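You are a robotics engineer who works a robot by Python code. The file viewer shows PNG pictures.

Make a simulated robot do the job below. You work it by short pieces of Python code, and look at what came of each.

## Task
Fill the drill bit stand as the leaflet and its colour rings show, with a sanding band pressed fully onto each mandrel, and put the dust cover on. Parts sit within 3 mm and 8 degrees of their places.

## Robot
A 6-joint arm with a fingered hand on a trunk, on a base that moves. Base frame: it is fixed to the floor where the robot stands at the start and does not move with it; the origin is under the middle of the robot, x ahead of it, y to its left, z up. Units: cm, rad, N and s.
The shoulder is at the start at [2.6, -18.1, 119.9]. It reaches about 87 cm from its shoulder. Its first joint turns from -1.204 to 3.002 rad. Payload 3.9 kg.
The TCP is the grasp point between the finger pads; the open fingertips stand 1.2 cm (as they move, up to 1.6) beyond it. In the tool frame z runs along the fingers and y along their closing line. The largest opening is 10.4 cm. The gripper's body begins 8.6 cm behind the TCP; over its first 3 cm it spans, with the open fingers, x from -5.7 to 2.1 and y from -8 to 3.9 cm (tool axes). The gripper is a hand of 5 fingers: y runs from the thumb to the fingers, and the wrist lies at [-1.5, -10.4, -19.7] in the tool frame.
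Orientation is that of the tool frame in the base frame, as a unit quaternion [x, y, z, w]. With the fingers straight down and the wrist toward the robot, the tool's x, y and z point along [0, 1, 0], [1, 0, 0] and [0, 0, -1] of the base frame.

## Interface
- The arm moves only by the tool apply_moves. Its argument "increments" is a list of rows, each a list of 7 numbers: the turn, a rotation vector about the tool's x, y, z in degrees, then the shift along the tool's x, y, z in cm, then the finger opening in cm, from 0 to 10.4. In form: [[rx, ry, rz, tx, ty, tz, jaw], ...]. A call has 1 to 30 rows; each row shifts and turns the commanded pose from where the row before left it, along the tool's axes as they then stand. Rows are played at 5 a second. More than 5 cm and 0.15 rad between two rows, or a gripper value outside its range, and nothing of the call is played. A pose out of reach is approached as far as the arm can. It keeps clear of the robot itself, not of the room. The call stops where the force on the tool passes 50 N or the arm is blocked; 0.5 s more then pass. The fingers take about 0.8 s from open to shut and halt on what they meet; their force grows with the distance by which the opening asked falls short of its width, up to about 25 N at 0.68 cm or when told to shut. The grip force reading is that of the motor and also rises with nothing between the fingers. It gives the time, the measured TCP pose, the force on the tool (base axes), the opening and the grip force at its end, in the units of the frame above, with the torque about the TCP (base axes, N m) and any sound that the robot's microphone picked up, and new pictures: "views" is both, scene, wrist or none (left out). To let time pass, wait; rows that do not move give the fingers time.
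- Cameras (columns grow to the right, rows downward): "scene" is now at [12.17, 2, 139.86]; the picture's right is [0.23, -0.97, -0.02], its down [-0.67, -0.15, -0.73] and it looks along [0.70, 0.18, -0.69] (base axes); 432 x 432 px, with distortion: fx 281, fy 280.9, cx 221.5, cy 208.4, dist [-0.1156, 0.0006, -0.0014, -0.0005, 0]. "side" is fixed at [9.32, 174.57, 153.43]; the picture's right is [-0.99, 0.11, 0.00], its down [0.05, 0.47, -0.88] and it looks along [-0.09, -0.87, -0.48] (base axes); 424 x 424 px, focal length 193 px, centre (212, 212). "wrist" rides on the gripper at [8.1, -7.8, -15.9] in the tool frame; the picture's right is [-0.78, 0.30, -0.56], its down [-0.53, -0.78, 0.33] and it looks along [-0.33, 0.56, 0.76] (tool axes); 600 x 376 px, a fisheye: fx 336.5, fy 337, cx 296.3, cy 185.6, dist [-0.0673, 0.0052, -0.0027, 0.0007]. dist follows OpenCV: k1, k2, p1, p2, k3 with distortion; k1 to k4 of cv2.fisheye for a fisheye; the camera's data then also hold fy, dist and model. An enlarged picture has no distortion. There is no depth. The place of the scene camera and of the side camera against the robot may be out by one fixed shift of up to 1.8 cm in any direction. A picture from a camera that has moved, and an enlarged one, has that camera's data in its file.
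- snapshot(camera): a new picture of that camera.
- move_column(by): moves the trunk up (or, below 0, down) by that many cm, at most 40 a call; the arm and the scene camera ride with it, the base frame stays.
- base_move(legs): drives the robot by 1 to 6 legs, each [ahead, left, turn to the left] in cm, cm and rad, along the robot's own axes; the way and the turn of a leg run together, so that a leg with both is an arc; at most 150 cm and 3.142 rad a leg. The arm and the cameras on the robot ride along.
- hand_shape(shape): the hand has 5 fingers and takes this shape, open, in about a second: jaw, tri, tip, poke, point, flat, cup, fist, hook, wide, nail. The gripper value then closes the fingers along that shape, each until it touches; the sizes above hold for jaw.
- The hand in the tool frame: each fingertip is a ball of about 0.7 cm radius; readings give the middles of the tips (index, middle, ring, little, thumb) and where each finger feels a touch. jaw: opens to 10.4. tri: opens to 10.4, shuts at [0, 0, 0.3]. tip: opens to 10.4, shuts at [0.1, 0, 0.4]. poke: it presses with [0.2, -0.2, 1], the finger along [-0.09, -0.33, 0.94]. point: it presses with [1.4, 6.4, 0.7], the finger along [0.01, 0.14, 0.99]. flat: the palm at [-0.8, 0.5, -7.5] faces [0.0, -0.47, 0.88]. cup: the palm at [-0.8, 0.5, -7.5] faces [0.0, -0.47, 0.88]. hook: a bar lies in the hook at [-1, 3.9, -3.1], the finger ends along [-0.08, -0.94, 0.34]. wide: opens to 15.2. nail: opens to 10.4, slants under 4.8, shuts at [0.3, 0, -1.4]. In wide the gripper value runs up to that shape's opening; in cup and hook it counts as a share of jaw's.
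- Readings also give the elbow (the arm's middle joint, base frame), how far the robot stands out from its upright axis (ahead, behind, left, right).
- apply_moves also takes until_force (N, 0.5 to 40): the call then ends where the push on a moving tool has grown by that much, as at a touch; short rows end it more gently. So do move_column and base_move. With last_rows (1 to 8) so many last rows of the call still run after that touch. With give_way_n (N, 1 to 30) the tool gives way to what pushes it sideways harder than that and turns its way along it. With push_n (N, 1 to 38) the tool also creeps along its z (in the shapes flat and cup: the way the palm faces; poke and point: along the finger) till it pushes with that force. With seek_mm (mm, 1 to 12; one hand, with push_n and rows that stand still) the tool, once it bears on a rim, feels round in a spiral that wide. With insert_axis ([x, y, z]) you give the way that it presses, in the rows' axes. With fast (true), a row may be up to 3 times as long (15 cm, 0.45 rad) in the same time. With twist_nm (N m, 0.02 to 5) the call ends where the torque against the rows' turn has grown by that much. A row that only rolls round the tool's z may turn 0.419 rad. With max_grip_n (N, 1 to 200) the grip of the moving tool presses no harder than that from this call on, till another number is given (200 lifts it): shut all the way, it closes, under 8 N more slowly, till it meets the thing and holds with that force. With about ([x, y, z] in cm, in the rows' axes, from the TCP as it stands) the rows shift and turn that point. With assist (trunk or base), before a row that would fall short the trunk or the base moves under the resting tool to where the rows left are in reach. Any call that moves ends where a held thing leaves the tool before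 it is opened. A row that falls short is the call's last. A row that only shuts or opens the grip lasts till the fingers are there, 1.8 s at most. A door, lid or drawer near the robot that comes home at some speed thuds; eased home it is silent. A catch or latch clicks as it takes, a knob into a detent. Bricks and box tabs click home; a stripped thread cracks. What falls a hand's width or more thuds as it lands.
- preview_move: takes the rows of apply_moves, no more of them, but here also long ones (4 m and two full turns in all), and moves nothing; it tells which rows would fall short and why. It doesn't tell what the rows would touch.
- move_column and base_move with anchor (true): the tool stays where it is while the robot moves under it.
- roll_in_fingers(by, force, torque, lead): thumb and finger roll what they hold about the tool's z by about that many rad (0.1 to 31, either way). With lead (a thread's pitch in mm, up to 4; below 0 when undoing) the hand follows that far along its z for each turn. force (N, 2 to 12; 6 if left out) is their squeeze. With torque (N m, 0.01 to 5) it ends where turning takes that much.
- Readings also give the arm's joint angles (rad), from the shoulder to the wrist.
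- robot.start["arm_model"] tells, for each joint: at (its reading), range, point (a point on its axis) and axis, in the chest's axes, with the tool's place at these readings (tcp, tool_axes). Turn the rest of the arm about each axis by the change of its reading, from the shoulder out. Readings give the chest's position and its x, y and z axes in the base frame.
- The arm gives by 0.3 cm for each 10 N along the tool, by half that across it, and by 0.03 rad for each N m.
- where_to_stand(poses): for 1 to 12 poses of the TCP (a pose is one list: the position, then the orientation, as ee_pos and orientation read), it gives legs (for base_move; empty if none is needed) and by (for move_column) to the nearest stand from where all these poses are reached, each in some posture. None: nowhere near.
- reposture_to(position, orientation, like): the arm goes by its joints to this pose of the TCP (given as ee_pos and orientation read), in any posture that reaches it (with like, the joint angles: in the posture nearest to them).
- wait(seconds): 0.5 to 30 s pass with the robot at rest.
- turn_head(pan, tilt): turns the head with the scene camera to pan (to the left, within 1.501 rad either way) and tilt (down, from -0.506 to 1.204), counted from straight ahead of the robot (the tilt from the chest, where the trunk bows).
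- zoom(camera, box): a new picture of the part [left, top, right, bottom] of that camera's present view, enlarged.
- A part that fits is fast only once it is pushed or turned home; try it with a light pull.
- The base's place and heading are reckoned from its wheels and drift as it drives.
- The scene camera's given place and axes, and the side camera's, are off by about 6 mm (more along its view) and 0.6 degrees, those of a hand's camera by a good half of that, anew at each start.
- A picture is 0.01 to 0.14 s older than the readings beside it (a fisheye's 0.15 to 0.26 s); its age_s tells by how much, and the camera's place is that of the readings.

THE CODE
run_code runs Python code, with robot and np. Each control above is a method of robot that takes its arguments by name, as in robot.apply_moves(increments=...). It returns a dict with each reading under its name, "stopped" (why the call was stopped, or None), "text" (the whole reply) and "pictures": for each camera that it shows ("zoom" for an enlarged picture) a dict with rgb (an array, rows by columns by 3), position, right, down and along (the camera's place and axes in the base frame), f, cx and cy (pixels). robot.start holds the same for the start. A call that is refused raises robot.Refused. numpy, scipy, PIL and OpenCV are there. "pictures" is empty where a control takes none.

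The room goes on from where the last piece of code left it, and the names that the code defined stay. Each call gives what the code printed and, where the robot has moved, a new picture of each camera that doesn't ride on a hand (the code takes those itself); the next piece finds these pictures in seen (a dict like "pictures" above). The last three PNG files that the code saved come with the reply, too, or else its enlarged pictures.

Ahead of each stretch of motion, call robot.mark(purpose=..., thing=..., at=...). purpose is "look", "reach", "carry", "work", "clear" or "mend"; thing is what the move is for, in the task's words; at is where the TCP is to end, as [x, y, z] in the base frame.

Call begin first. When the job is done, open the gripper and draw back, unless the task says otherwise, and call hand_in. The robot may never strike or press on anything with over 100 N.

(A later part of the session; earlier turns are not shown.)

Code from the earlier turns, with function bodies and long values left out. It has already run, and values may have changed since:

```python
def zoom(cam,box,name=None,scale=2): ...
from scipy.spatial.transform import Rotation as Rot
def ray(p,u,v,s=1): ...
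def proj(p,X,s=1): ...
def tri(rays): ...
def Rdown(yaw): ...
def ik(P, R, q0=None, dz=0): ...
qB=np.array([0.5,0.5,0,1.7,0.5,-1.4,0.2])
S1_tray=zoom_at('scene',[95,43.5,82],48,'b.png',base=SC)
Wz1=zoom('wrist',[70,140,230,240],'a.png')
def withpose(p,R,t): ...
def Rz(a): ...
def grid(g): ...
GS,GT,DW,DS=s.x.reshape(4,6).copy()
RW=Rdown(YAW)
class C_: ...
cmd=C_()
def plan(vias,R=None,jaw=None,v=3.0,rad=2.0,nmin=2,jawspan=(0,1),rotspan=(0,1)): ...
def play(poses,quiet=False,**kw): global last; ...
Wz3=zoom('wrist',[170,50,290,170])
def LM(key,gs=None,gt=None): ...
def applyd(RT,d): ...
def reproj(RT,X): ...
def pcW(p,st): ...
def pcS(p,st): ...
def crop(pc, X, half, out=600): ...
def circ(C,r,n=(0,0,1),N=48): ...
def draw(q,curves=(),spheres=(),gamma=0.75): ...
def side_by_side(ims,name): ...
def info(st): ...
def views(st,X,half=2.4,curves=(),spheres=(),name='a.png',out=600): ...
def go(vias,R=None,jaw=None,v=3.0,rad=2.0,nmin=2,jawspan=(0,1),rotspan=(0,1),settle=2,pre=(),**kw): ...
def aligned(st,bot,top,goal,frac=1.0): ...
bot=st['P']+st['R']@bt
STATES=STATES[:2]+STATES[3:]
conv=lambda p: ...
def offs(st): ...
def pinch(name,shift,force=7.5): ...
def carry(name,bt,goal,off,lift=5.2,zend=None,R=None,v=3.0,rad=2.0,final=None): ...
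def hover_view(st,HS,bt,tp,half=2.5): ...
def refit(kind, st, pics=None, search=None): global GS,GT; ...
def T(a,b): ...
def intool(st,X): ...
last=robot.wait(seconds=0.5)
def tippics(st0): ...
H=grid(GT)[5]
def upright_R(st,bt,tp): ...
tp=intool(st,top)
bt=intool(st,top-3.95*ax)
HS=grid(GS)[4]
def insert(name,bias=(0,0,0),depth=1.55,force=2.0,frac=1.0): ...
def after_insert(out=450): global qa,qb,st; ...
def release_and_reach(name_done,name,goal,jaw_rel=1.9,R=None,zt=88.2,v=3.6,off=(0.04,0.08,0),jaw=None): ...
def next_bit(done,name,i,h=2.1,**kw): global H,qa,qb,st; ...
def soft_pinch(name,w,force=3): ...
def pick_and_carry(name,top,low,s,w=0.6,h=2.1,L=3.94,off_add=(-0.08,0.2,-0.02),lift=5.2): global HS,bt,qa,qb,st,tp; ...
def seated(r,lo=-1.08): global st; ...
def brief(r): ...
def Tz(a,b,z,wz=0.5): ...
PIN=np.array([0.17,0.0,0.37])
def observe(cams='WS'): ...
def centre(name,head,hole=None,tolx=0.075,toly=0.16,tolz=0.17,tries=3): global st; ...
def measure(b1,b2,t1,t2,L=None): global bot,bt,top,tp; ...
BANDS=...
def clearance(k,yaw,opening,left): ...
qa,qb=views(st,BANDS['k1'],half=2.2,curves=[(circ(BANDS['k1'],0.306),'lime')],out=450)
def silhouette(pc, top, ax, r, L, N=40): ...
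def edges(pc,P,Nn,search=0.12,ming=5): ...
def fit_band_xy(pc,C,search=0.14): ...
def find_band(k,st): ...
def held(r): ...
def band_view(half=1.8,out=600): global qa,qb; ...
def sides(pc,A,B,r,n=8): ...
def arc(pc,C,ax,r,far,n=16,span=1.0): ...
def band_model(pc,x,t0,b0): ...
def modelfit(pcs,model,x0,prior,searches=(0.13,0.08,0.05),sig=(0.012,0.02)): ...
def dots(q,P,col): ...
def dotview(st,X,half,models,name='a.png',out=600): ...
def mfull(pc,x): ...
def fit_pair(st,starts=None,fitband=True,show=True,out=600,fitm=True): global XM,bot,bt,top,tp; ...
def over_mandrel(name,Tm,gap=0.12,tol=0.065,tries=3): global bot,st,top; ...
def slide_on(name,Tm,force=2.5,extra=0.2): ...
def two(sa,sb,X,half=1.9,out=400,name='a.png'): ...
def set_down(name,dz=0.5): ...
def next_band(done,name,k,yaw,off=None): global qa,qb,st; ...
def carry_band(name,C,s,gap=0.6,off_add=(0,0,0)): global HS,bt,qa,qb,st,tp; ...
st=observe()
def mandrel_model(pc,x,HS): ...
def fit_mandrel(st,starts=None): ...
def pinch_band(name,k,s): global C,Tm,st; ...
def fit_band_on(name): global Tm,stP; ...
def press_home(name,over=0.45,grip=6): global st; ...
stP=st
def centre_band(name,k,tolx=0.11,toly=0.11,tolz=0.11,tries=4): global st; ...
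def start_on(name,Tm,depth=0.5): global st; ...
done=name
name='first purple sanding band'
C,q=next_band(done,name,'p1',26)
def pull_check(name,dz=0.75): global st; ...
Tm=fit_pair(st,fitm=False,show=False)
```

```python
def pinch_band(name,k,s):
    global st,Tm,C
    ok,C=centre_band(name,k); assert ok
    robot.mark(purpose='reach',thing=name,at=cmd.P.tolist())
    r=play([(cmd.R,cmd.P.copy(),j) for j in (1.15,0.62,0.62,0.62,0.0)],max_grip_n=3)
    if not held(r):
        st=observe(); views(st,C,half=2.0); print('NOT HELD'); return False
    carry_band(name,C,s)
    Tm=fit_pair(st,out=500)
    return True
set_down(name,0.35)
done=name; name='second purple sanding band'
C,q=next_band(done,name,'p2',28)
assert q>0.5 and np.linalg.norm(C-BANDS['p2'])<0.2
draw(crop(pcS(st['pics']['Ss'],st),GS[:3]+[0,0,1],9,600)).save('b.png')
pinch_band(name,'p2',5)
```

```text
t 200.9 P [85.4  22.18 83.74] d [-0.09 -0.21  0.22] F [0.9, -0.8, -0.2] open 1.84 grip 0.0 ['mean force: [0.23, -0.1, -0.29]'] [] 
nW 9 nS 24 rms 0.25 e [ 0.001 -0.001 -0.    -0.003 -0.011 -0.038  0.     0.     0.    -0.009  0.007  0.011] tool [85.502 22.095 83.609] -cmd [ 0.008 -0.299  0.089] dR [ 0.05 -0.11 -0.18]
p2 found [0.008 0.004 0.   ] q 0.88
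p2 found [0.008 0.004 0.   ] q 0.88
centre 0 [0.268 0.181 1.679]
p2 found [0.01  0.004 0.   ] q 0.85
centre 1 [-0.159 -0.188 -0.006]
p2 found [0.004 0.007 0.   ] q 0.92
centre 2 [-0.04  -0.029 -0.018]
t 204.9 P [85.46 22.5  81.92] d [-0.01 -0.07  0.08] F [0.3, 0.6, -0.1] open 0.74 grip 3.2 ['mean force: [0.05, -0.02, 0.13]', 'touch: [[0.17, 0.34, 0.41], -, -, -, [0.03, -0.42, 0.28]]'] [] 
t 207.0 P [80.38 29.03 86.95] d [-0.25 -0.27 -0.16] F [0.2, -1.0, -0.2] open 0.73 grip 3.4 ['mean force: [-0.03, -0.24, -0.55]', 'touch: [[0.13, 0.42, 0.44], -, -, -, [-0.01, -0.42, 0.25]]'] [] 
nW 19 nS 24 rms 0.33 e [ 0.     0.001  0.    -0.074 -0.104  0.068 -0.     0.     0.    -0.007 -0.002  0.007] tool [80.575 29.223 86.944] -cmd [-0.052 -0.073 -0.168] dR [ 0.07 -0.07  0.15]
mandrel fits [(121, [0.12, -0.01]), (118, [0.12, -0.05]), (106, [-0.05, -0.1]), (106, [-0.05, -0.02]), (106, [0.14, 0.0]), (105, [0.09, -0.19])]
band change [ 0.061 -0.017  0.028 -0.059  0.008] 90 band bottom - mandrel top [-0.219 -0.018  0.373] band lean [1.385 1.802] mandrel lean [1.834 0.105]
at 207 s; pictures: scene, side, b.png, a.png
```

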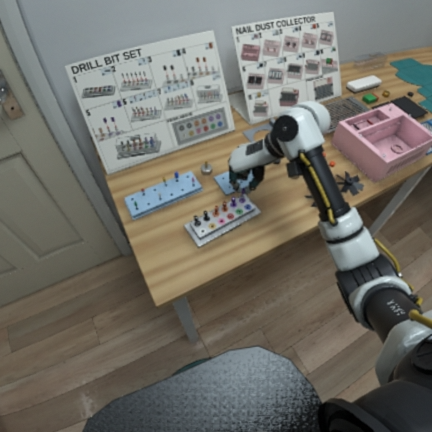

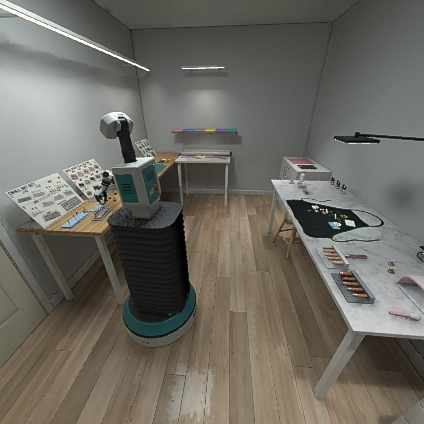

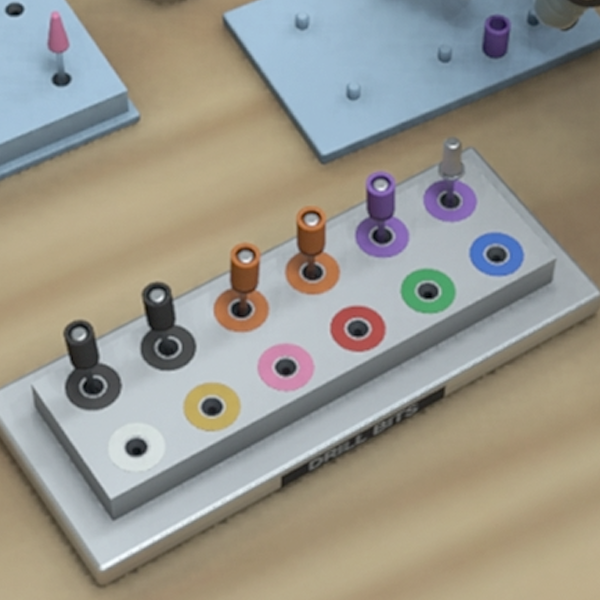

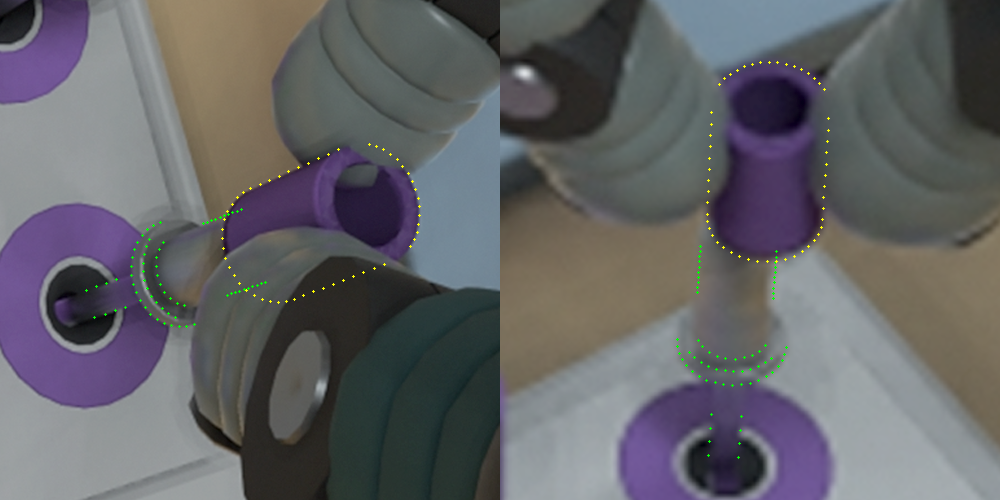

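```python
fit_band_on(name)
sc=pcS(robot.snapshot(camera='scene')['pictures']['scene'],st)
def bitpic(i,out=230):
    X=grid(GT)[i]+[0,0,1.6]; u,v=proj(sc,X)[0]
    return crop(pcS(withpose(zoom('scene',[u-15,v-15,u+15,v+15]),*st['S']),st),X,1.6,out)
BP={i:bitpic(i) for i in (8,3,11,1,6,4)}
ims=[]
for i,q in BP.items():
    Hh=grid(GT)[i]
    ims.append(draw(q,curves=[(np.array([Hh+[0,0,z]+q['right']*0.6,Hh+[0,0,z]+q['right']*0.9]),'red' if z in (2,3) else 'white') for z in (1,1.5,2,2.5,3)]))
side_by_side(ims,'b.png')
```

```text
over 0 [-0.219 -0.018  0.253]
over 1 [ 0.082 -0.016  0.117]
over 2 [0.041 0.036 0.042]
t 210.0 P [80.93 29.04 86.09] d [ 0.16 -0.26 -0.05] F [0.3, -1.1, -0.1] open 0.72 grip 2.8 ['touch: [[0.04, 0.33, 0.43], -, -, -, [-0.02, -0.38, 0.31]]'] [] 
mandrel fits [(118, [0.14, 0.07]), (111, [0.13, 0.01]), (107, [-0.0, 0.1]), (106, [0.04, 0.19]), (105, [0.0, 0.0]), (102, [-0.18, 0.12])]
band change [-0.038  0.018 -0.047  0.019  0.032] 84 band bottom - mandrel top [ 0.05  -0.024 -0.478] band lean [0.873 0.458] mandrel lean [2.326 1.411]
moved in hand 0.06 depth -0.48
t 211.6 P [80.71 29.15 85.04] d [ 0.13 -0.1   0.03] F [0.0, -0.2, 3.9] open 0.61 grip 5.5 ['touch: [[0.06, 0.45, 0.29], -, -, -, [0.0, -0.4, 0.25]]', 'heard: snap'] ['heard: snap'] 
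t 212.9 P [80.56 29.25 85.8 ] d [-0.02 -0.    0.04] F [-0.4, -0.4, 0.8] open 0.53 grip 2.4 ['mean force: [-0.29, -0.19, 0.18]', 'touch: [[0.06, 0.44, 0.41], -, -, -, [-0.01, -0.42, 0.34]]'] [] 
tool rose [-0.028  0.044  0.602]
at 213 s; pictures: scene, side, a.png, b.png
```

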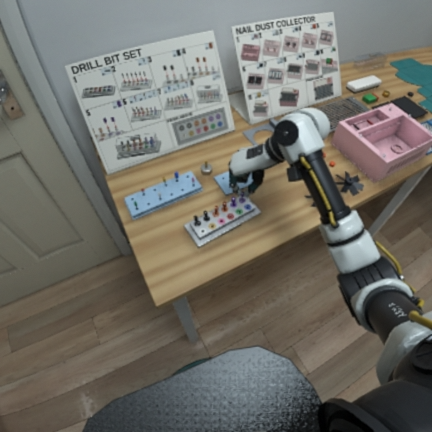

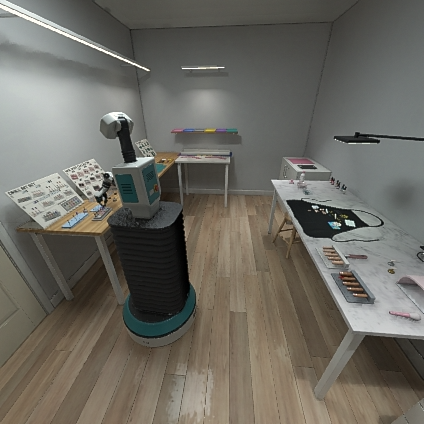

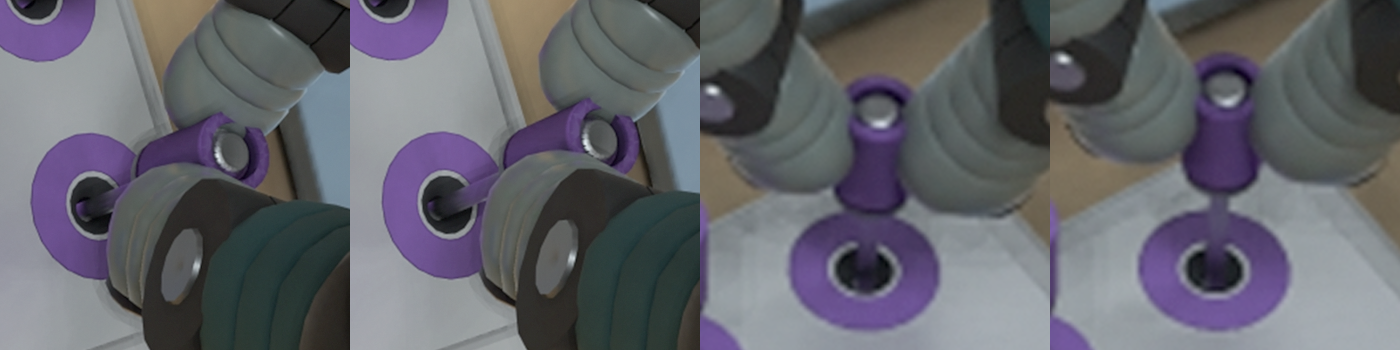

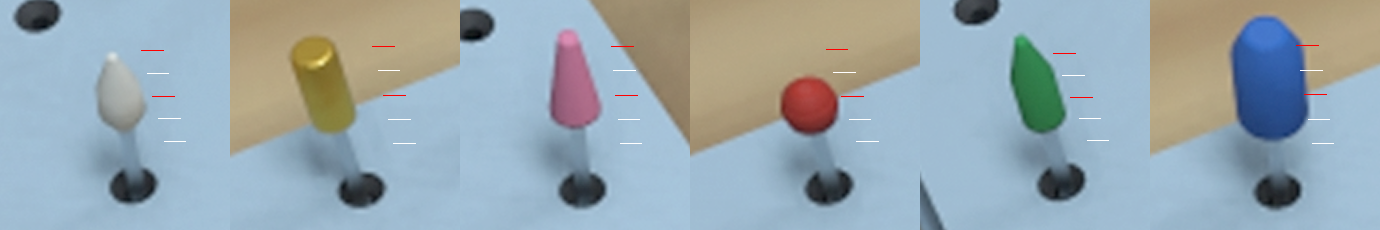

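```python
BITS={'white':dict(t=8,s=6,w=0.66,hc=2.1,prof=[(1.7,0.15),(2.05,0.33),(2.5,0.22),(2.85,0.05)]),
      'gold':dict(t=3,s=7,w=0.6,hc=2.45,prof=[(1.65,0.3),(2.85,0.3)]),
      'pink':dict(t=11,s=8,w=0.58,hc=2.15,prof=[(1.7,0.35),(3.05,0.15)]),
      'red':dict(t=1,s=9,w=0.78,hc=1.98,prof=[(1.7,0.25),(1.95,0.39),(2.2,0.3),(2.35,0.05)]),
      'green':dict(t=6,s=10,w=0.6,hc=2.3,prof=[(1.65,0.3),(2.6,0.3),(3.3,0.05)]),
      'blue':dict(t=4,s=11,w=1.0,hc=2.6,prof=[(1.7,0.5),(3.0,0.5),(3.4,0.25)])}
def surf(C,prof,dz=0):
    z=np.linspace(prof[0][0],prof[-1][0],8); r=np.interp(z,*zip(*prof)); th=np.arange(16)*np.pi/8
    return np.array([C+[rr*np.cos(a),rr*np.sin(a),zz+dz] for zz,rr in zip(z,r) for a in th])
def finger_clear(C,hc,yaw,op,pts):
    e=np.array([np.cos(np.radians(yaw)),np.sin(np.radians(yaw)),0]); out=[]
    for sg,R0,R1,sl in ((1,0.7,0.78,38),(-1,0.8,0.95,17)):
        c=C+[0,0,hc]+sg*e*(op/2+R0); a=sg*e*np.sin(np.radians(sl))+np.array([0,0,np.cos(np.radians(sl))])
        s=np.clip((pts-c)@a,0,4); out.append((np.linalg.norm(pts-c-np.outer(s,a),axis=1)-R0-(R1-R0)*np.clip(s/1.5,0,1)).min())
    return out
G=grid(GS); back=np.vstack([surf(G[j],[(1.6,0.44),(2.9,0.44)]) for j in range(6)])
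Rb=Rz(-0.27)
for order in (['pink','gold','white','red','green','blue'],):
    pts=back.copy()
    for b in order:
        B=BITS[b]; row=[]
        for yaw in (36,42,48,54,60,66):
            c=finger_clear(G[B['s']],B['hc']-0.2,yaw,B['w']+0.7,pts)
            q,e,el=ik(Rb.T@(G[B['s']]+[0,0,7.5]-[40.64,68.89,0]),Rdown(yaw+15.47),q0=qB)
            row.append('%d:%.2f/%.2f(j5 %.2f)'%(yaw,c[0],c[1],q[5]))
        print(b,row); pts=np.vstack([pts,surf(G[B['s']],B['prof'],-0.2)])
```

```text
pink ['36:0.08/2.45(j5 -1.84)', '42:0.09/2.38(j5 -1.86)', '48:0.15/2.30(j5 -1.89)', '54:0.29/2.18(j5 -1.92)', '60:0.45/2.00(j5 -1.97)', '66:0.66/1.81(j5 -2.01)']
gold ['36:0.26/0.87(j5 -1.91)', '42:0.27/0.72(j5 -1.93)', '48:0.31/0.54(j5 -1.95)', '54:0.43/0.37(j5 -1.98)', '60:0.58/0.22(j5 -2.01)', '66:0.76/0.08(j5 -2.01)']
white ['36:0.53/0.73(j5 -1.97)', '42:0.72/0.54(j5 -1.99)', '48:0.90/0.36(j5 -2.01)', '54:1.06/0.19(j5 -2.01)', '60:1.20/0.02(j5 -2.01)', '66:1.34/-0.13(j5 -2.01)']
red ['36:-0.10/2.54(j5 -1.77)', '42:-0.09/2.47(j5 -1.79)', '48:-0.02/2.38(j5 -1.82)', '54:0.14/2.20(j5 -1.87)', '60:0.09/2.00(j5 -1.92)', '66:-0.15/1.80(j5 -1.98)']
green ['36:0.17/2.46(j5 -1.70)', '42:0.17/2.39(j5 -1.73)', '48:0.23/2.30(j5 -1.77)', '54:0.35/2.19(j5 -1.82)', '60:0.35/2.01(j5 -1.88)', '66:0.24/1.83(j5 -1.94)']
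blue ['36:0.20/2.64(j5 -1.63)', '42:0.21/2.56(j5 -1.68)', '48:0.26/2.47(j5 -1.73)', '54:0.38/2.36(j5 -1.79)', '60:0.20/2.25(j5 -1.85)', '66:0.01/2.13(j5 -1.92)']
at 213 s; pictures: none, as the robot has not moved
```

```python
YAWS=dict(pink=54,gold=48,white=38,red=56,green=56,blue=54)
set_down(name,0.5)
B=BITS['pink']
next_bit(name,'pink bit',B['t'],h=B['hc']-0.15,off=offs(st)*[0.5,0.5,0])
```

```text
t 217.6 P [93.47 34.94 83.83] d [ 0.28 -0.22 -0.11] F [0.2, 0.1, 0.2] open 1.87 grip 0.1 ['mean force: [0.17, -0.02, -0.22]'] [] 
nW 23 nS 19 rms 0.73 e [ 0.001 -0.001  0.    -0.011  0.12   0.047 -0.     0.    -0.    -0.026 -0.008  0.023] tool [93.584 35.04  83.757] -cmd [ 0.389 -0.123 -0.188] dR [ 0.24 -0.26  0.1 ]
pin-H [ 0.313 -0.119  1.812]
at 218 s; pictures: scene, side, a.png
```

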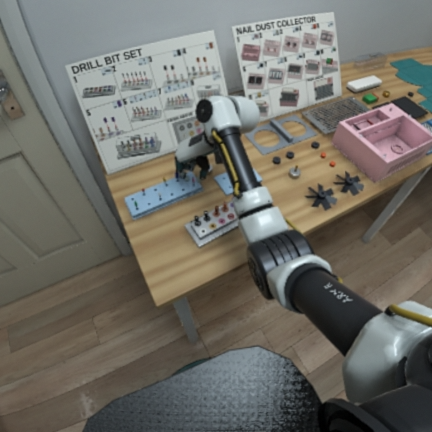

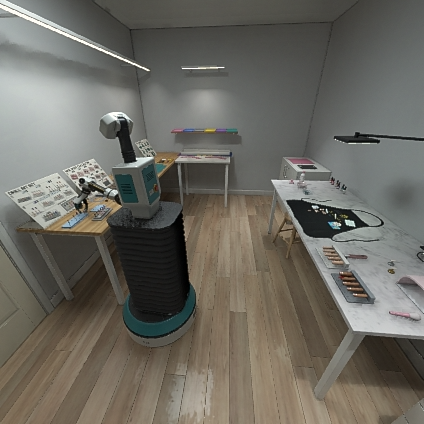

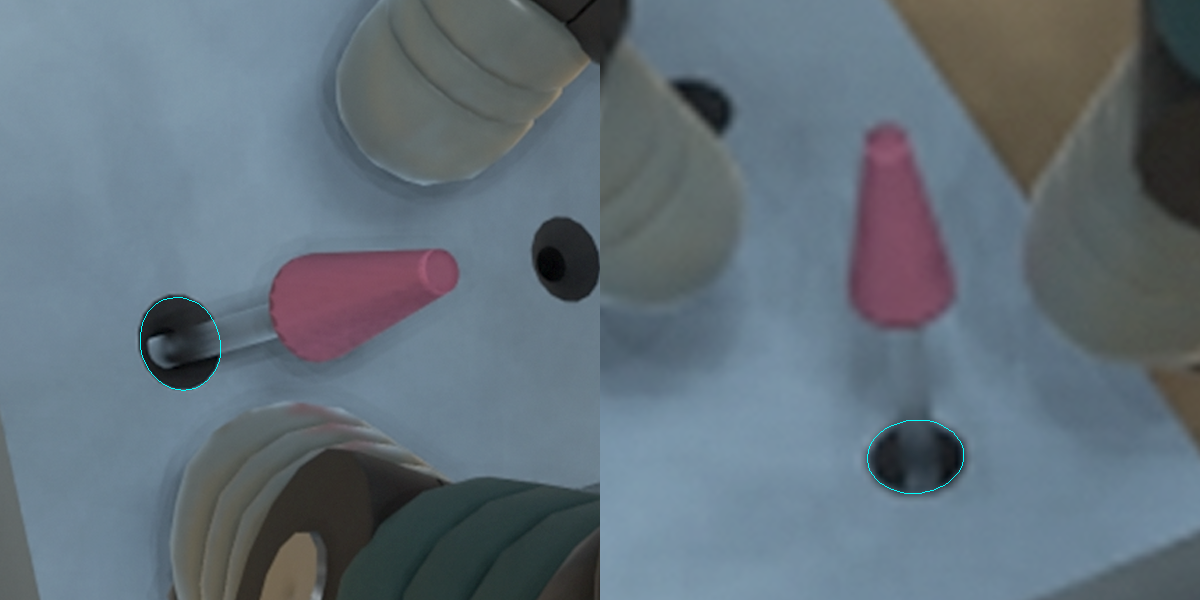

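```python
def soft_pinch(name,w,force=3):
    robot.mark(purpose='reach',thing=name,at=cmd.P.tolist())
    r=play([(cmd.R,cmd.P.copy(),j) for j in (w+0.35,w-0.14,w-0.14,w-0.14)],max_grip_n=force)
    return held(r)
def carry_front(name,bt,goal,off,R):
    tgt=np.array(goal)-R@bt-off; p0=cmd.P.copy(); z=GS[2]+3.0+0.9+bt[2]
    robot.mark(purpose='carry',thing=name,at=(tgt+[0,0,-1.85]).tolist())
    return go([np.r_[p0[:2],z+0.3],np.r_[tgt[:2],z],tgt],R=R,v=3.0,rad=[2.2,1.8],rotspan=(0.2,0.85))
def pick_front(b,ref,low,off_add=(-0.1,0.1,0.0)):
    # ref: a measured point on the bit's axis; low: a point on the axis at its foot
    global HS,bt,tp,st,qa,qb
    B=BITS[b]; name=b+' bit'
    ax=(ref-low)/np.linalg.norm(ref-low)
    head=ref+ax*(H[2]+B['hc']-0.15-ref[2])/ax[2]
    foot=ref+ax*(H[2]-1.0-ref[2])/ax[2]
    print('ref-H',ref-H,'lean',np.degrees(ax[:2]))
    assert centre(name,head,H,tolx=0.07,tolz=0.1)
    if not soft_pinch(name,B['w']):
        st=observe(); qa,qb=views(st,H+[0,0,1.6],half=2.0); print('NOT HELD'); return
    bt=intool(st,foot); tp=intool(st,ref); hd=intool(st,head)
    tp[1]+=(PIN[1]-hd[1])*(ref[2]-foot[2])/(head[2]-foot[2])
    HS=grid(GS)[B['s']]
    R=Rot.from_euler('z',YAWS[b]-42,degrees=True).as_matrix()@upright_R(st,bt,tp)
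    carry_front(name,bt,HS+[0,0,0.65],offs(st)+np.array(off_add),R)
    st=observe(); info(st)
    qa,qb=hover_view(st,HS,bt,tp)
top,e=T((440,272),(286,139)); base,e2=T((314,307),(303,290)); print(top-H,e,base-H,e2)
ax=(top-base); low=H+[0,0,-1.0]-0.12*np.r_[(top-H)[:2],0]
pick_front('pink',top,low,off_add=(-0.2,0.15,0.1))
```

```text
[ 0.206 -0.151  2.897] 0.005 [ 0.09  -0.082  1.573] 0.009
ref-H [ 0.206 -0.151  2.897] lean [ 3.375 -2.477]
centre 0 [ 0.113 -0.139 -0.189]
centre 1 [-0.068  0.051  0.041]
t 220.3 P [93.25 35.08 84.03] d [ 0.22 -0.07 -0.08] F [0.0, 1.0, 0.7] open 0.47 grip 2.3 ['mean force: [0.14, -0.07, 0.15]', 'touch: [[0.09, 0.17, 0.5], -, -, -, [-0.05, -0.47, 0.24]]'] [] 
t 223.2 P [79.19 37.35 86.69] d [ 0.15  0.11 -0.  ] F [0.5, 0.3, 1.0] open 0.22 grip 0.4 ['mean force: [0.23, 0.03, -0.29]', 'touch: [[0.04, 0.15, 0.48], -, -, -, [-0.16, -0.31, 0.41]]'] [] 
nW 11 nS 21 rms 0.60 e [-0.003  0.002 -0.002  0.075  0.088  0.007  0.    -0.    -0.    -0.002 -0.     0.004] tool [79.311 37.347 86.731] -cmd [0.27  0.104 0.04 ] dR [ 0.07 -0.13 -0.05]
pred bot-hole [0.191 0.066 0.718]
at 223 s; pictures: scene, side, a.png
```

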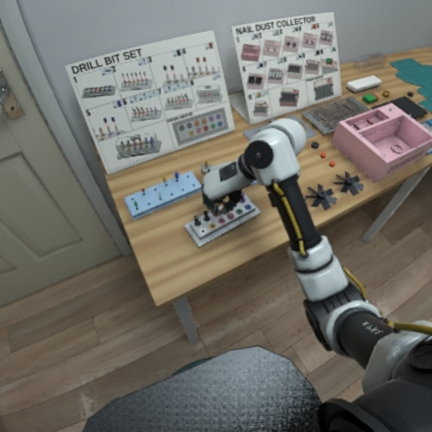

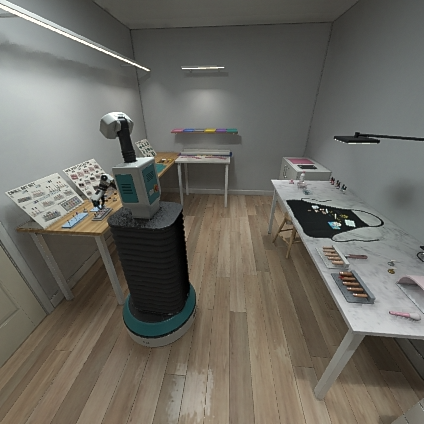

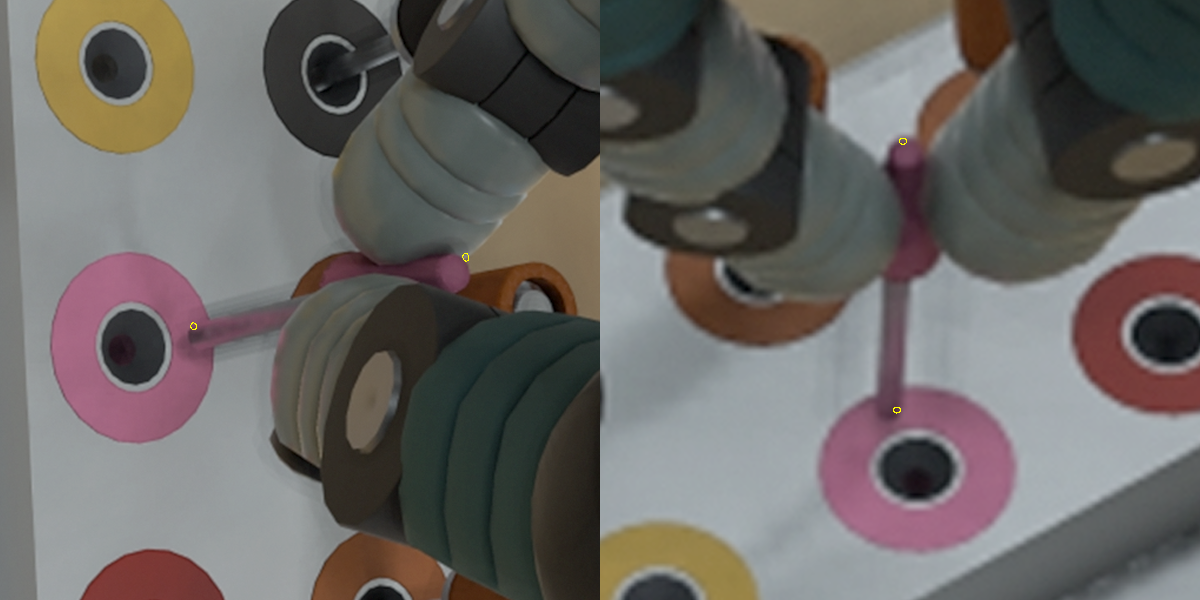

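```python
def insert_front(b,frac=0.8):
    global st
    name=b+' bit'
    Rn,Pn=aligned(st,bot,top,HS+[0,0,0.18],frac)
    robot.mark(purpose='carry',thing=name,at=(Pn+[0,0,-1.38]).tolist())
    go([Pn],R=Rn,nmin=2,quiet=True,settle=1); st=observe()
    d=HS-(st['P']+st['R']@bt); print('at the mouth',-d)
    if np.linalg.norm(d[:2])>0.17:
        go([cmd.P+np.r_[d[:2]*0.8,0]],nmin=2,quiet=True,settle=1); st=observe(); d=HS-(st['P']+st['R']@bt); print('at the mouth',-d)
    tot=-d[2]+1.33; p=cmd.P+np.r_[d[:2]*0.8,0]
    ps=[(cmd.R,p+[0,0,-tot*u],cmd.jaw) for u in (0.1,0.3,0.5,0.7,0.87,1,1)]
    r=play(ps,until_force=1.8)
    st=observe(); bb=st['P']+st['R']@bt; t=st['P']+st['R']@tp
    print('in place: pred bot-hole',bb-HS,'lean',np.degrees((t-bb)[:2]/np.linalg.norm(t-bb)))
    views(st,HS+[0,0,1.5],half=2.2,curves=[(circ(t,0.05),'yellow'),(circ(HS+[0,0,np.linalg.norm(t-bb)-1.2],0.05),'lime')],out=400,name='b.png')
    return (bb-HS)[2]<-1.05
measure((198,336),(289,412),(456,275),(307,152))
insert_front('pink')
```

```text
err 0.014 len 3.90 bot-hole [0.336 0.005 0.527] lean [-1.893 -0.502] bt [0.179 0.05  3.613] tp [-0.021 -0.062 -0.283]
at the mouth [-0.001  0.044  0.331]
t 226.0 P [78.85 37.14 84.77] d [0. 0. 0.] F [-0.3, 0.3, 0.7] open 0.12 grip 0.4 ['touch: [[0.06, 0.3, 0.52], -, -, -, [-0.05, -0.3, 0.4]]'] [] stopped in row 7: the force on the tool changed by as much as was asked; th
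in place: pred bot-hole [-0.052 -0.133 -1.398] lean [-0.373 -0.181]
at 226 s; pictures: scene, side, b.png
```

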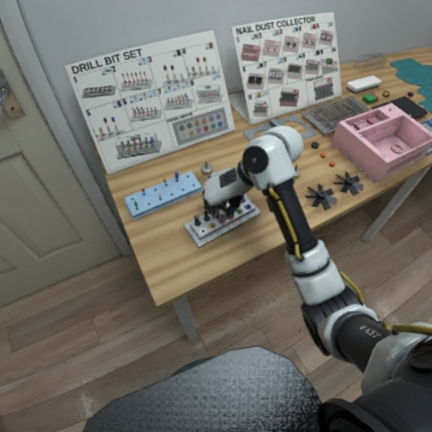

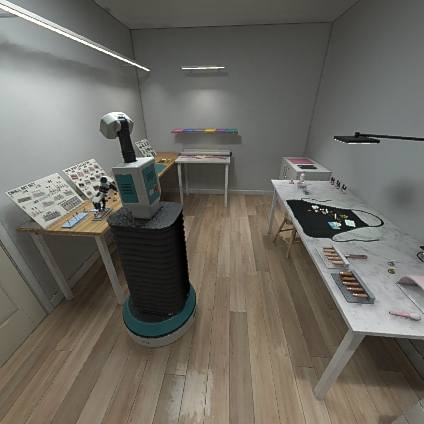

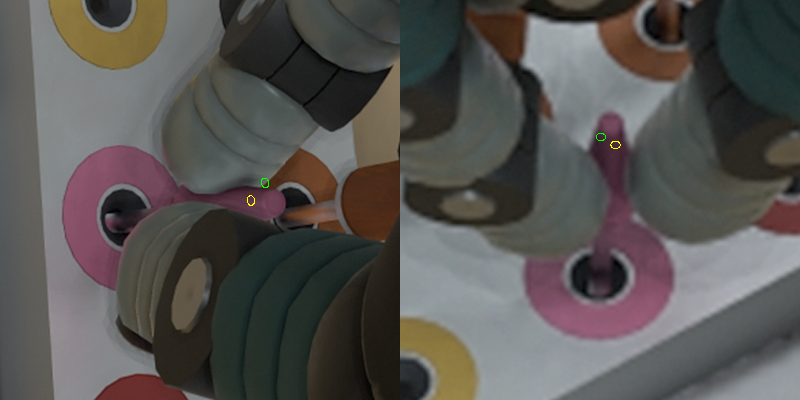

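```python
qa=crop(pcW(st['pics']['W'],st),HS+[0,0,1.5],2.2,400); qb=crop(pcS(st['pics']['S'],st),HS+[0,0,1.5],2.2,400)
tip=T((273,203),(210,122))[0]-HS; print('tip',tip)
assert tip[2]<2.9
def release_and_reach(name_done,name,goal,jaw_rel=1.9,R=None,zt=88.2,v=3.6,off=(0.04,0.08,0),jaw=None):
    R=RW if R is None else R; jaw=jaw_rel if jaw is None else jaw
    p0=cmd.P.copy(); tgt=np.array(goal)-R@PIN-np.array(off)
    robot.mark(purpose='clear',thing=name_done,at=[p0[0],p0[1],zt])
    r=play([(cmd.R,p0,jaw_rel)],quiet=True)
    robot.mark(purpose='reach',thing=name,at=tgt.tolist())
    ps=plan([np.r_[p0[:2],zt+0.6],np.r_[tgt[:2],zt+0.6],tgt],R=R,v=v,rad=2.0,rotspan=(0.14,0.8))
    k0=next(k for k,p in enumerate(ps) if p[1][2]>zt-0.3)
    ps=[(a,b,jaw if k>=k0 else jaw_rel) for k,(a,b,c) in enumerate(ps)]
    return play(ps+[ps[-1]]*2)
def next_front(done,b,jaw_rel):
    B=BITS[b]
    next_bit(done+' bit',b+' bit',B['t'],h=B['hc']-0.15,off=offs(st)*[0.7,0.7,0]+[0.12,-0.03,-0.05],jaw_rel=jaw_rel,jaw=B['w']+1.3)
next_front('pink','gold',1.3)
```

```text
tip [ 0.108 -0.216  2.652]
t 230.1 P [97.49 40.69 84.34] d [-0.21 -0.11  0.05] F [0.2, 0.2, -0.3] open 1.7 grip 0.0 ['mean force: [0.17, 0.1, 0.29]'] [] 
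nW 21 nS 15 rms 1.09 e [ 0.     0.    -0.001 -0.049  0.125  0.036  0.    -0.     0.    -0.004  0.002  0.009] tool [97.75  40.715 84.407] -cmd [ 0.049 -0.085  0.112] dR [ 0.28 -0.09  0.18]
pin-H [-0.189 -0.116  2.463]
at 230 s; pictures: scene, side, a.png
```

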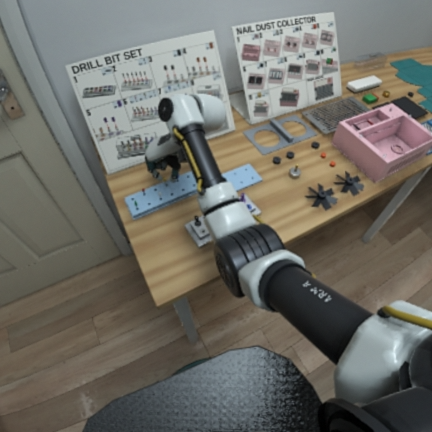

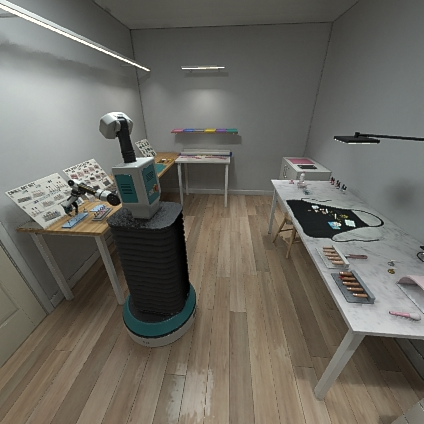

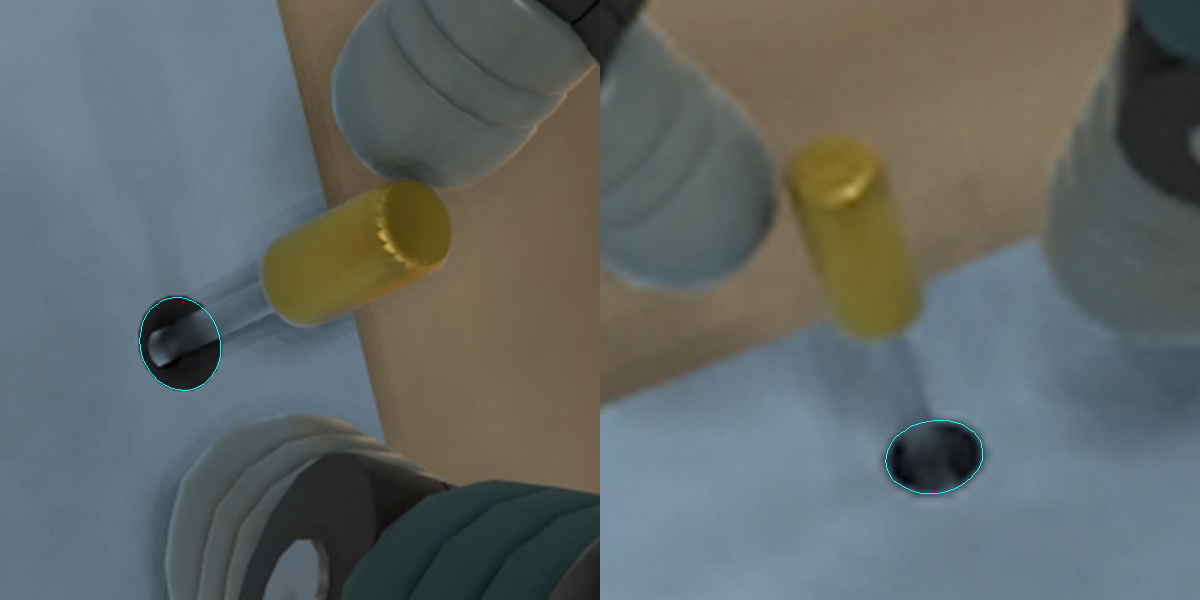

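```python
def resid(st):
    for cam,d,ee in (('W',DW,st['e'][:6]),('S',DS,st['e'][6:])):
        ob=st['o'+cam]; RT=applyd(applyd(st[cam],d),ee)
        print(cam,{k[0]+str(k[1]):round(float(np.linalg.norm(reproj(RT,LM(k)[None])[0]-u)*np.linalg.norm(LM(k)-RT[1])),2) for k,u in ob.items()})
resid(st)
top,e=T((417,223),(237,168)); base,e2=T((300,280),(277,303)); print(top-H,e,base-H,e2)
top=Tz((417,223),(237,168),H[2]+2.9,wz=0.1)
low=H+[0,0,-1.0]-0.12*np.r_[(top-H)[:2],0]
pick_front('gold',top,low,off_add=(-0.05,0.15,-0.03))
```

```text
W {'t2': 0.0, 't3': 0.0, 't4': 0.0, 't8': 0.0, 't9': 0.0, 't10': 0.0, 't0': 0.0, 't1': 0.0, 't6': 0.0, 't7': 0.0, 's0': 0.01, 't5': 0.01, 't11': 0.02, 's1': 0.01, 's2': 0.02, 's3': 0.01, 's4': 0.0, 's6': 0.04, 's7': 0.0, 's8': 0.02, 's9': 0.01}
S {'s0': 0.0, 's6': 0.0, 's11': 0.01, 't0': 0.01, 't1': 0.0, 't2': 0.01, 't3': 0.0, 't4': 0.01, 't5': 0.0, 't6': 0.0, 't7': 0.0, 't8': 0.01, 't9': 0.0, 't10': 0.0, 't11': 0.01}
[0.131 0.185 2.936] 0.017 [0.084 0.123 1.577] 0.008
ref-H [0.152 0.184 2.917] lean [2.49  3.005]
centre 0 [-0.014  0.309  0.164]
centre 1 [-0.01  -0.072 -0.006]
t 233.4 P [97.93 41.01 84.27] d [0.01 0.03 0.12] F [-0.9, -0.3, -0.4] open 0.76 grip 2.8 ['mean force: [0.04, -0.13, -0.2]', 'touch: [[-0.08, 0.39, 0.25], -, -, -, [0.0, -0.31, 0.35]]'] [] 
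t 237.1 P [79.48 39.65 86.87] d [0.06 0.01 0.03] F [0.9, 0.3, 0.2] open 0.52 grip 2.4 ['mean force: [-0.11, 0.02, 0.01]', 'touch: [[0.02, 0.28, 0.34], -, -, -, [0.05, -0.27, 0.3]]'] [] 
nW 8 nS 22 rms 0.42 e [-0.    -0.    -0.001  0.006 -0.026  0.113 -0.    -0.     0.     0.001 -0.002 -0.002] tool [79.655 39.678 86.859] -cmd [0.233 0.039 0.015] dR [ 0.09 -0.2  -0.14]
pred bot-hole [ 0.177 -0.096  0.604]
at 237 s; pictures: scene, side, a.png
```

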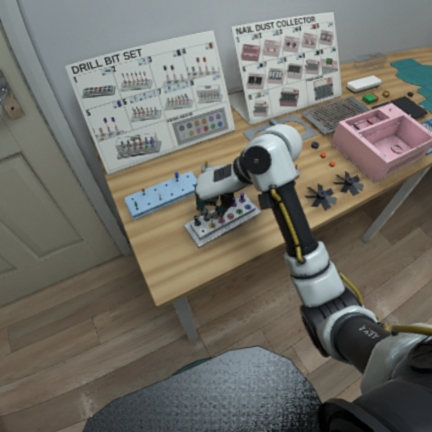

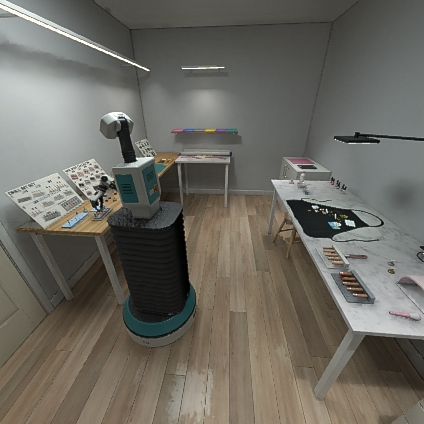

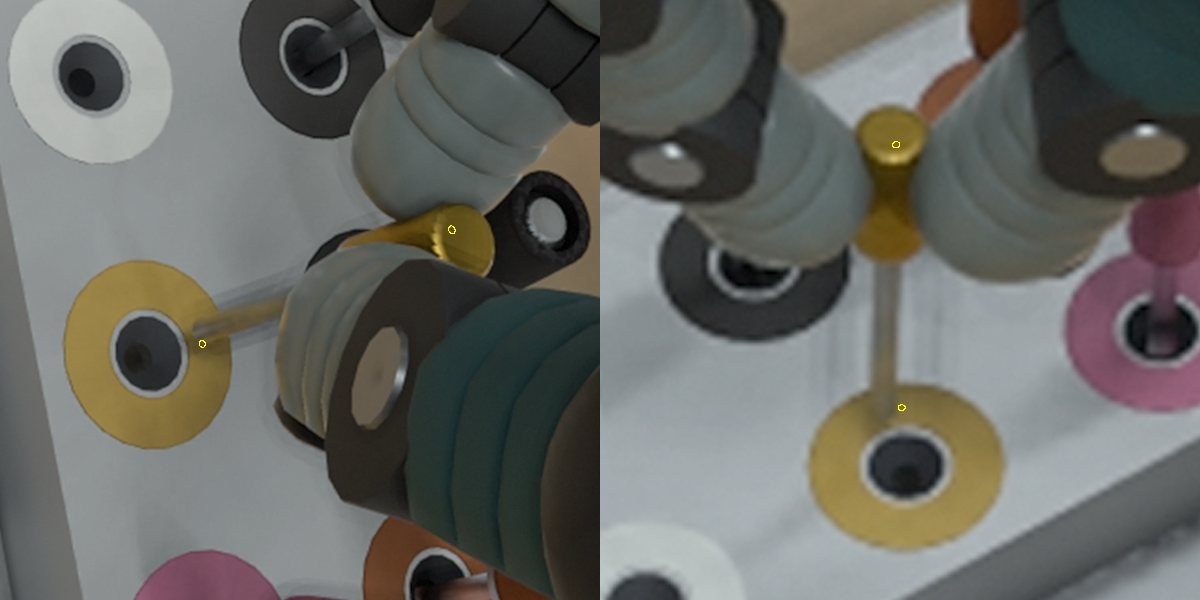

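```python
measure((203,333),(283,410),(466,240),(290,132))
if insert_front('gold'): next_front('gold','white',1.35)
```

```text
err 0.017 len 3.91 bot-hole [0.277 0.008 0.53 ] lean [ 0.909 -2.909] bt [ 0.113 -0.068  3.747] tp [-0.024  0.085 -0.158]
at the mouth [-0.027  0.056  0.207]
t 239.7 P [79.17 39.76 85.05] d [0.05 0.02 0.09] F [0.6, 0.1, 0.2] open 0.58 grip 2.9 ['touch: [[-0.1, 0.29, 0.31], -, -, -, [-0.07, -0.3, 0.34]]'] [] 
in place: pred bot-hole [-0.099  0.058 -1.254] lean [ 0.342 -0.957]
t 243.8 P [94.8  44.64 83.94] d [ 0.05  0.08 -0.  ] F [-0.1, 0.2, 0.3] open 1.57 grip 0.0 ['mean force: [0.39, -0.27, -0.46]'] [] 
nW 17 nS 13 rms 0.52 e [ 0.001  0.    -0.     0.032  0.079 -0.035 -0.    -0.     0.     0.001  0.001 -0.006] tool [94.902 44.689 83.87 ] -cmd [ 0.151  0.126 -0.075] dR [-0.04 -0.16 -0.02]
pin-H [-0.054  0.074  1.924]
at 244 s; pictures: scene, side, b.png, a.png
```

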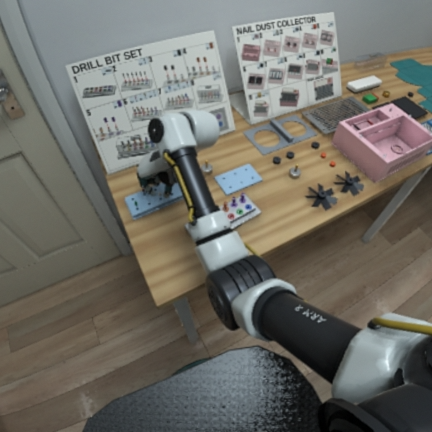

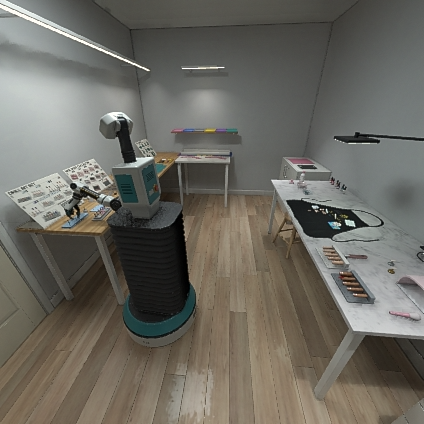

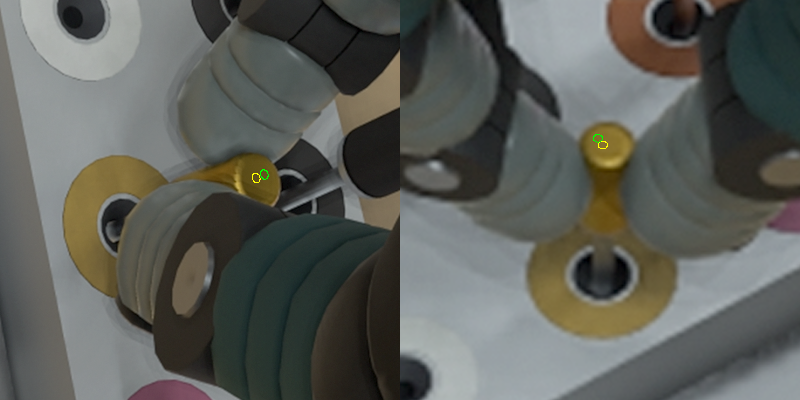

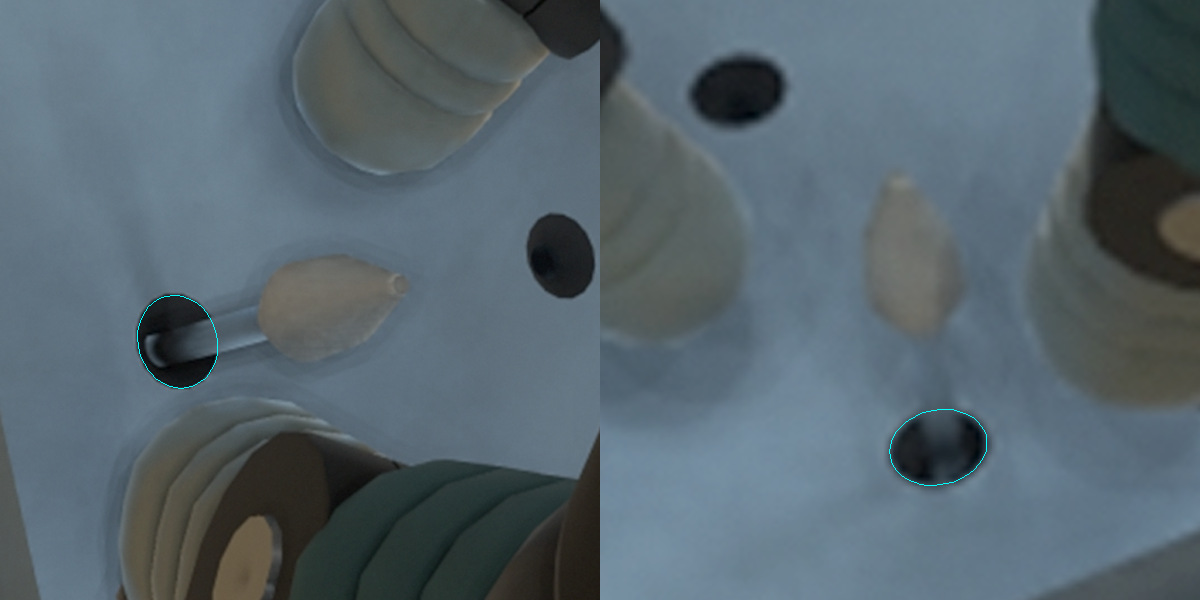

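```python
s0=STATES[0]; H0=grid([96.2467,43.0356,81.5749,-0.1886,3.2013,3.6002])
pa=pcW(Wz1,s0); pb=pcS(S1_tray,s0); pz3=pcW(Wz3,s0)
print('tip',tri([ray(pa,1134,117,2),ray(pb,374,466,2)])[0]-H0[8],'wide',tri([ray(pa,1116,142,2),ray(pb,380,488,2)])[0]-H0[8])
print('now tip',T((399,285),(299,181))[0]-H,'wide',T((316,307),(313,275))[0]-H)
ims=[]; QQ={}
for i in (8,1,6):
    QQ[i]=(crop(pz3,H0[i]+[0,0,1.7],1.7,300),crop(pb,H0[i]+[0,0,1.7],1.7,300))
side_by_side([draw(QQ[i][0]) for i in (8,1,6)],'a.png'); side_by_side([draw(QQ[i][1]) for i in (8,1,6)],'b.png')
```

```text
tip [0.015 0.1   3.015] wide [0.016 0.093 1.997]
now tip [-0.263 -0.094  3.035] wide [-0.168 -0.064  1.98 ]
at 244 s; pictures: a.png, b.png
```

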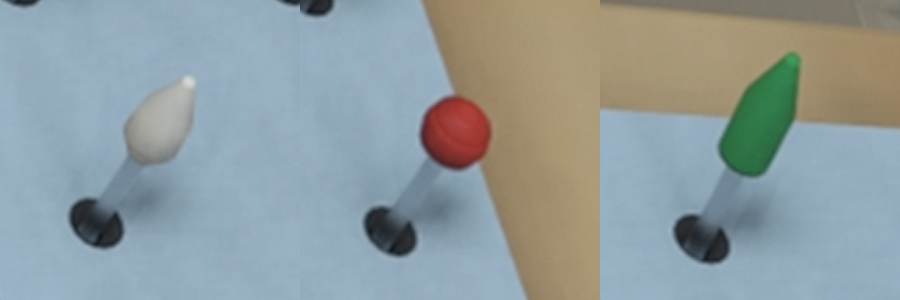

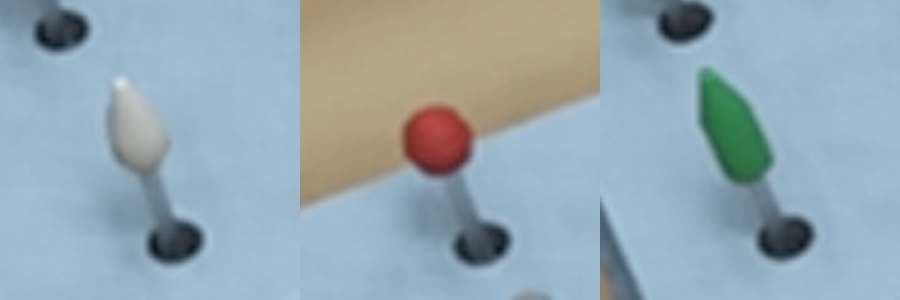

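```python
for nm,i,a,b in (('red',1,(156,133),(137,140)),('green tip',6,(192,60),(106,75)),('green base',6,(143,157),(149,167))):
    print(nm,tri([ray(QQ[i][0],*a),ray(QQ[i][1],*b)])[0]-H0[i])
BITS['white'].update(hc=2.05,w=0.66)
top=Tz((399,285),(299,181),H[2]+3.01,wz=1.0); wide=Tz((316,307),(313,275),H[2]+1.97,wz=0.2); print(top-H,wide-H)
low=top+(wide-top)*(top[2]-H[2]+1.0)/(top[2]-wide[2]); low2=H+[0,0,-1.0]-0.12*np.r_[(top-H)[:2],0]; print(low-H,low2-H)
pick_front('white',top,0.3*low+0.7*low2,off_add=(0.05,0.0,0.0))
```

```text
red [0.041 0.09  1.899]
green tip [0.053 0.127 3.145]
green base [0.034 0.079 1.434]
[-0.241 -0.097  3.011] [-0.161 -0.065  1.972]
[ 0.067  0.026 -1.   ] [ 0.029  0.012 -1.   ]
ref-H [-0.241 -0.097  3.011] lean [-4.006 -1.612]
centre 0 [-0.031 -0.093  0.024]
t 245.2 P [94.8  44.62 83.97] d [0.05 0.06 0.03] F [-0.5, 0.3, 0.0] open 0.47 grip 0.0 ['mean force: [0.12, -0.02, 0.21]'] [] 
NOT HELD
at 245 s; pictures: scene, side, a.png
```

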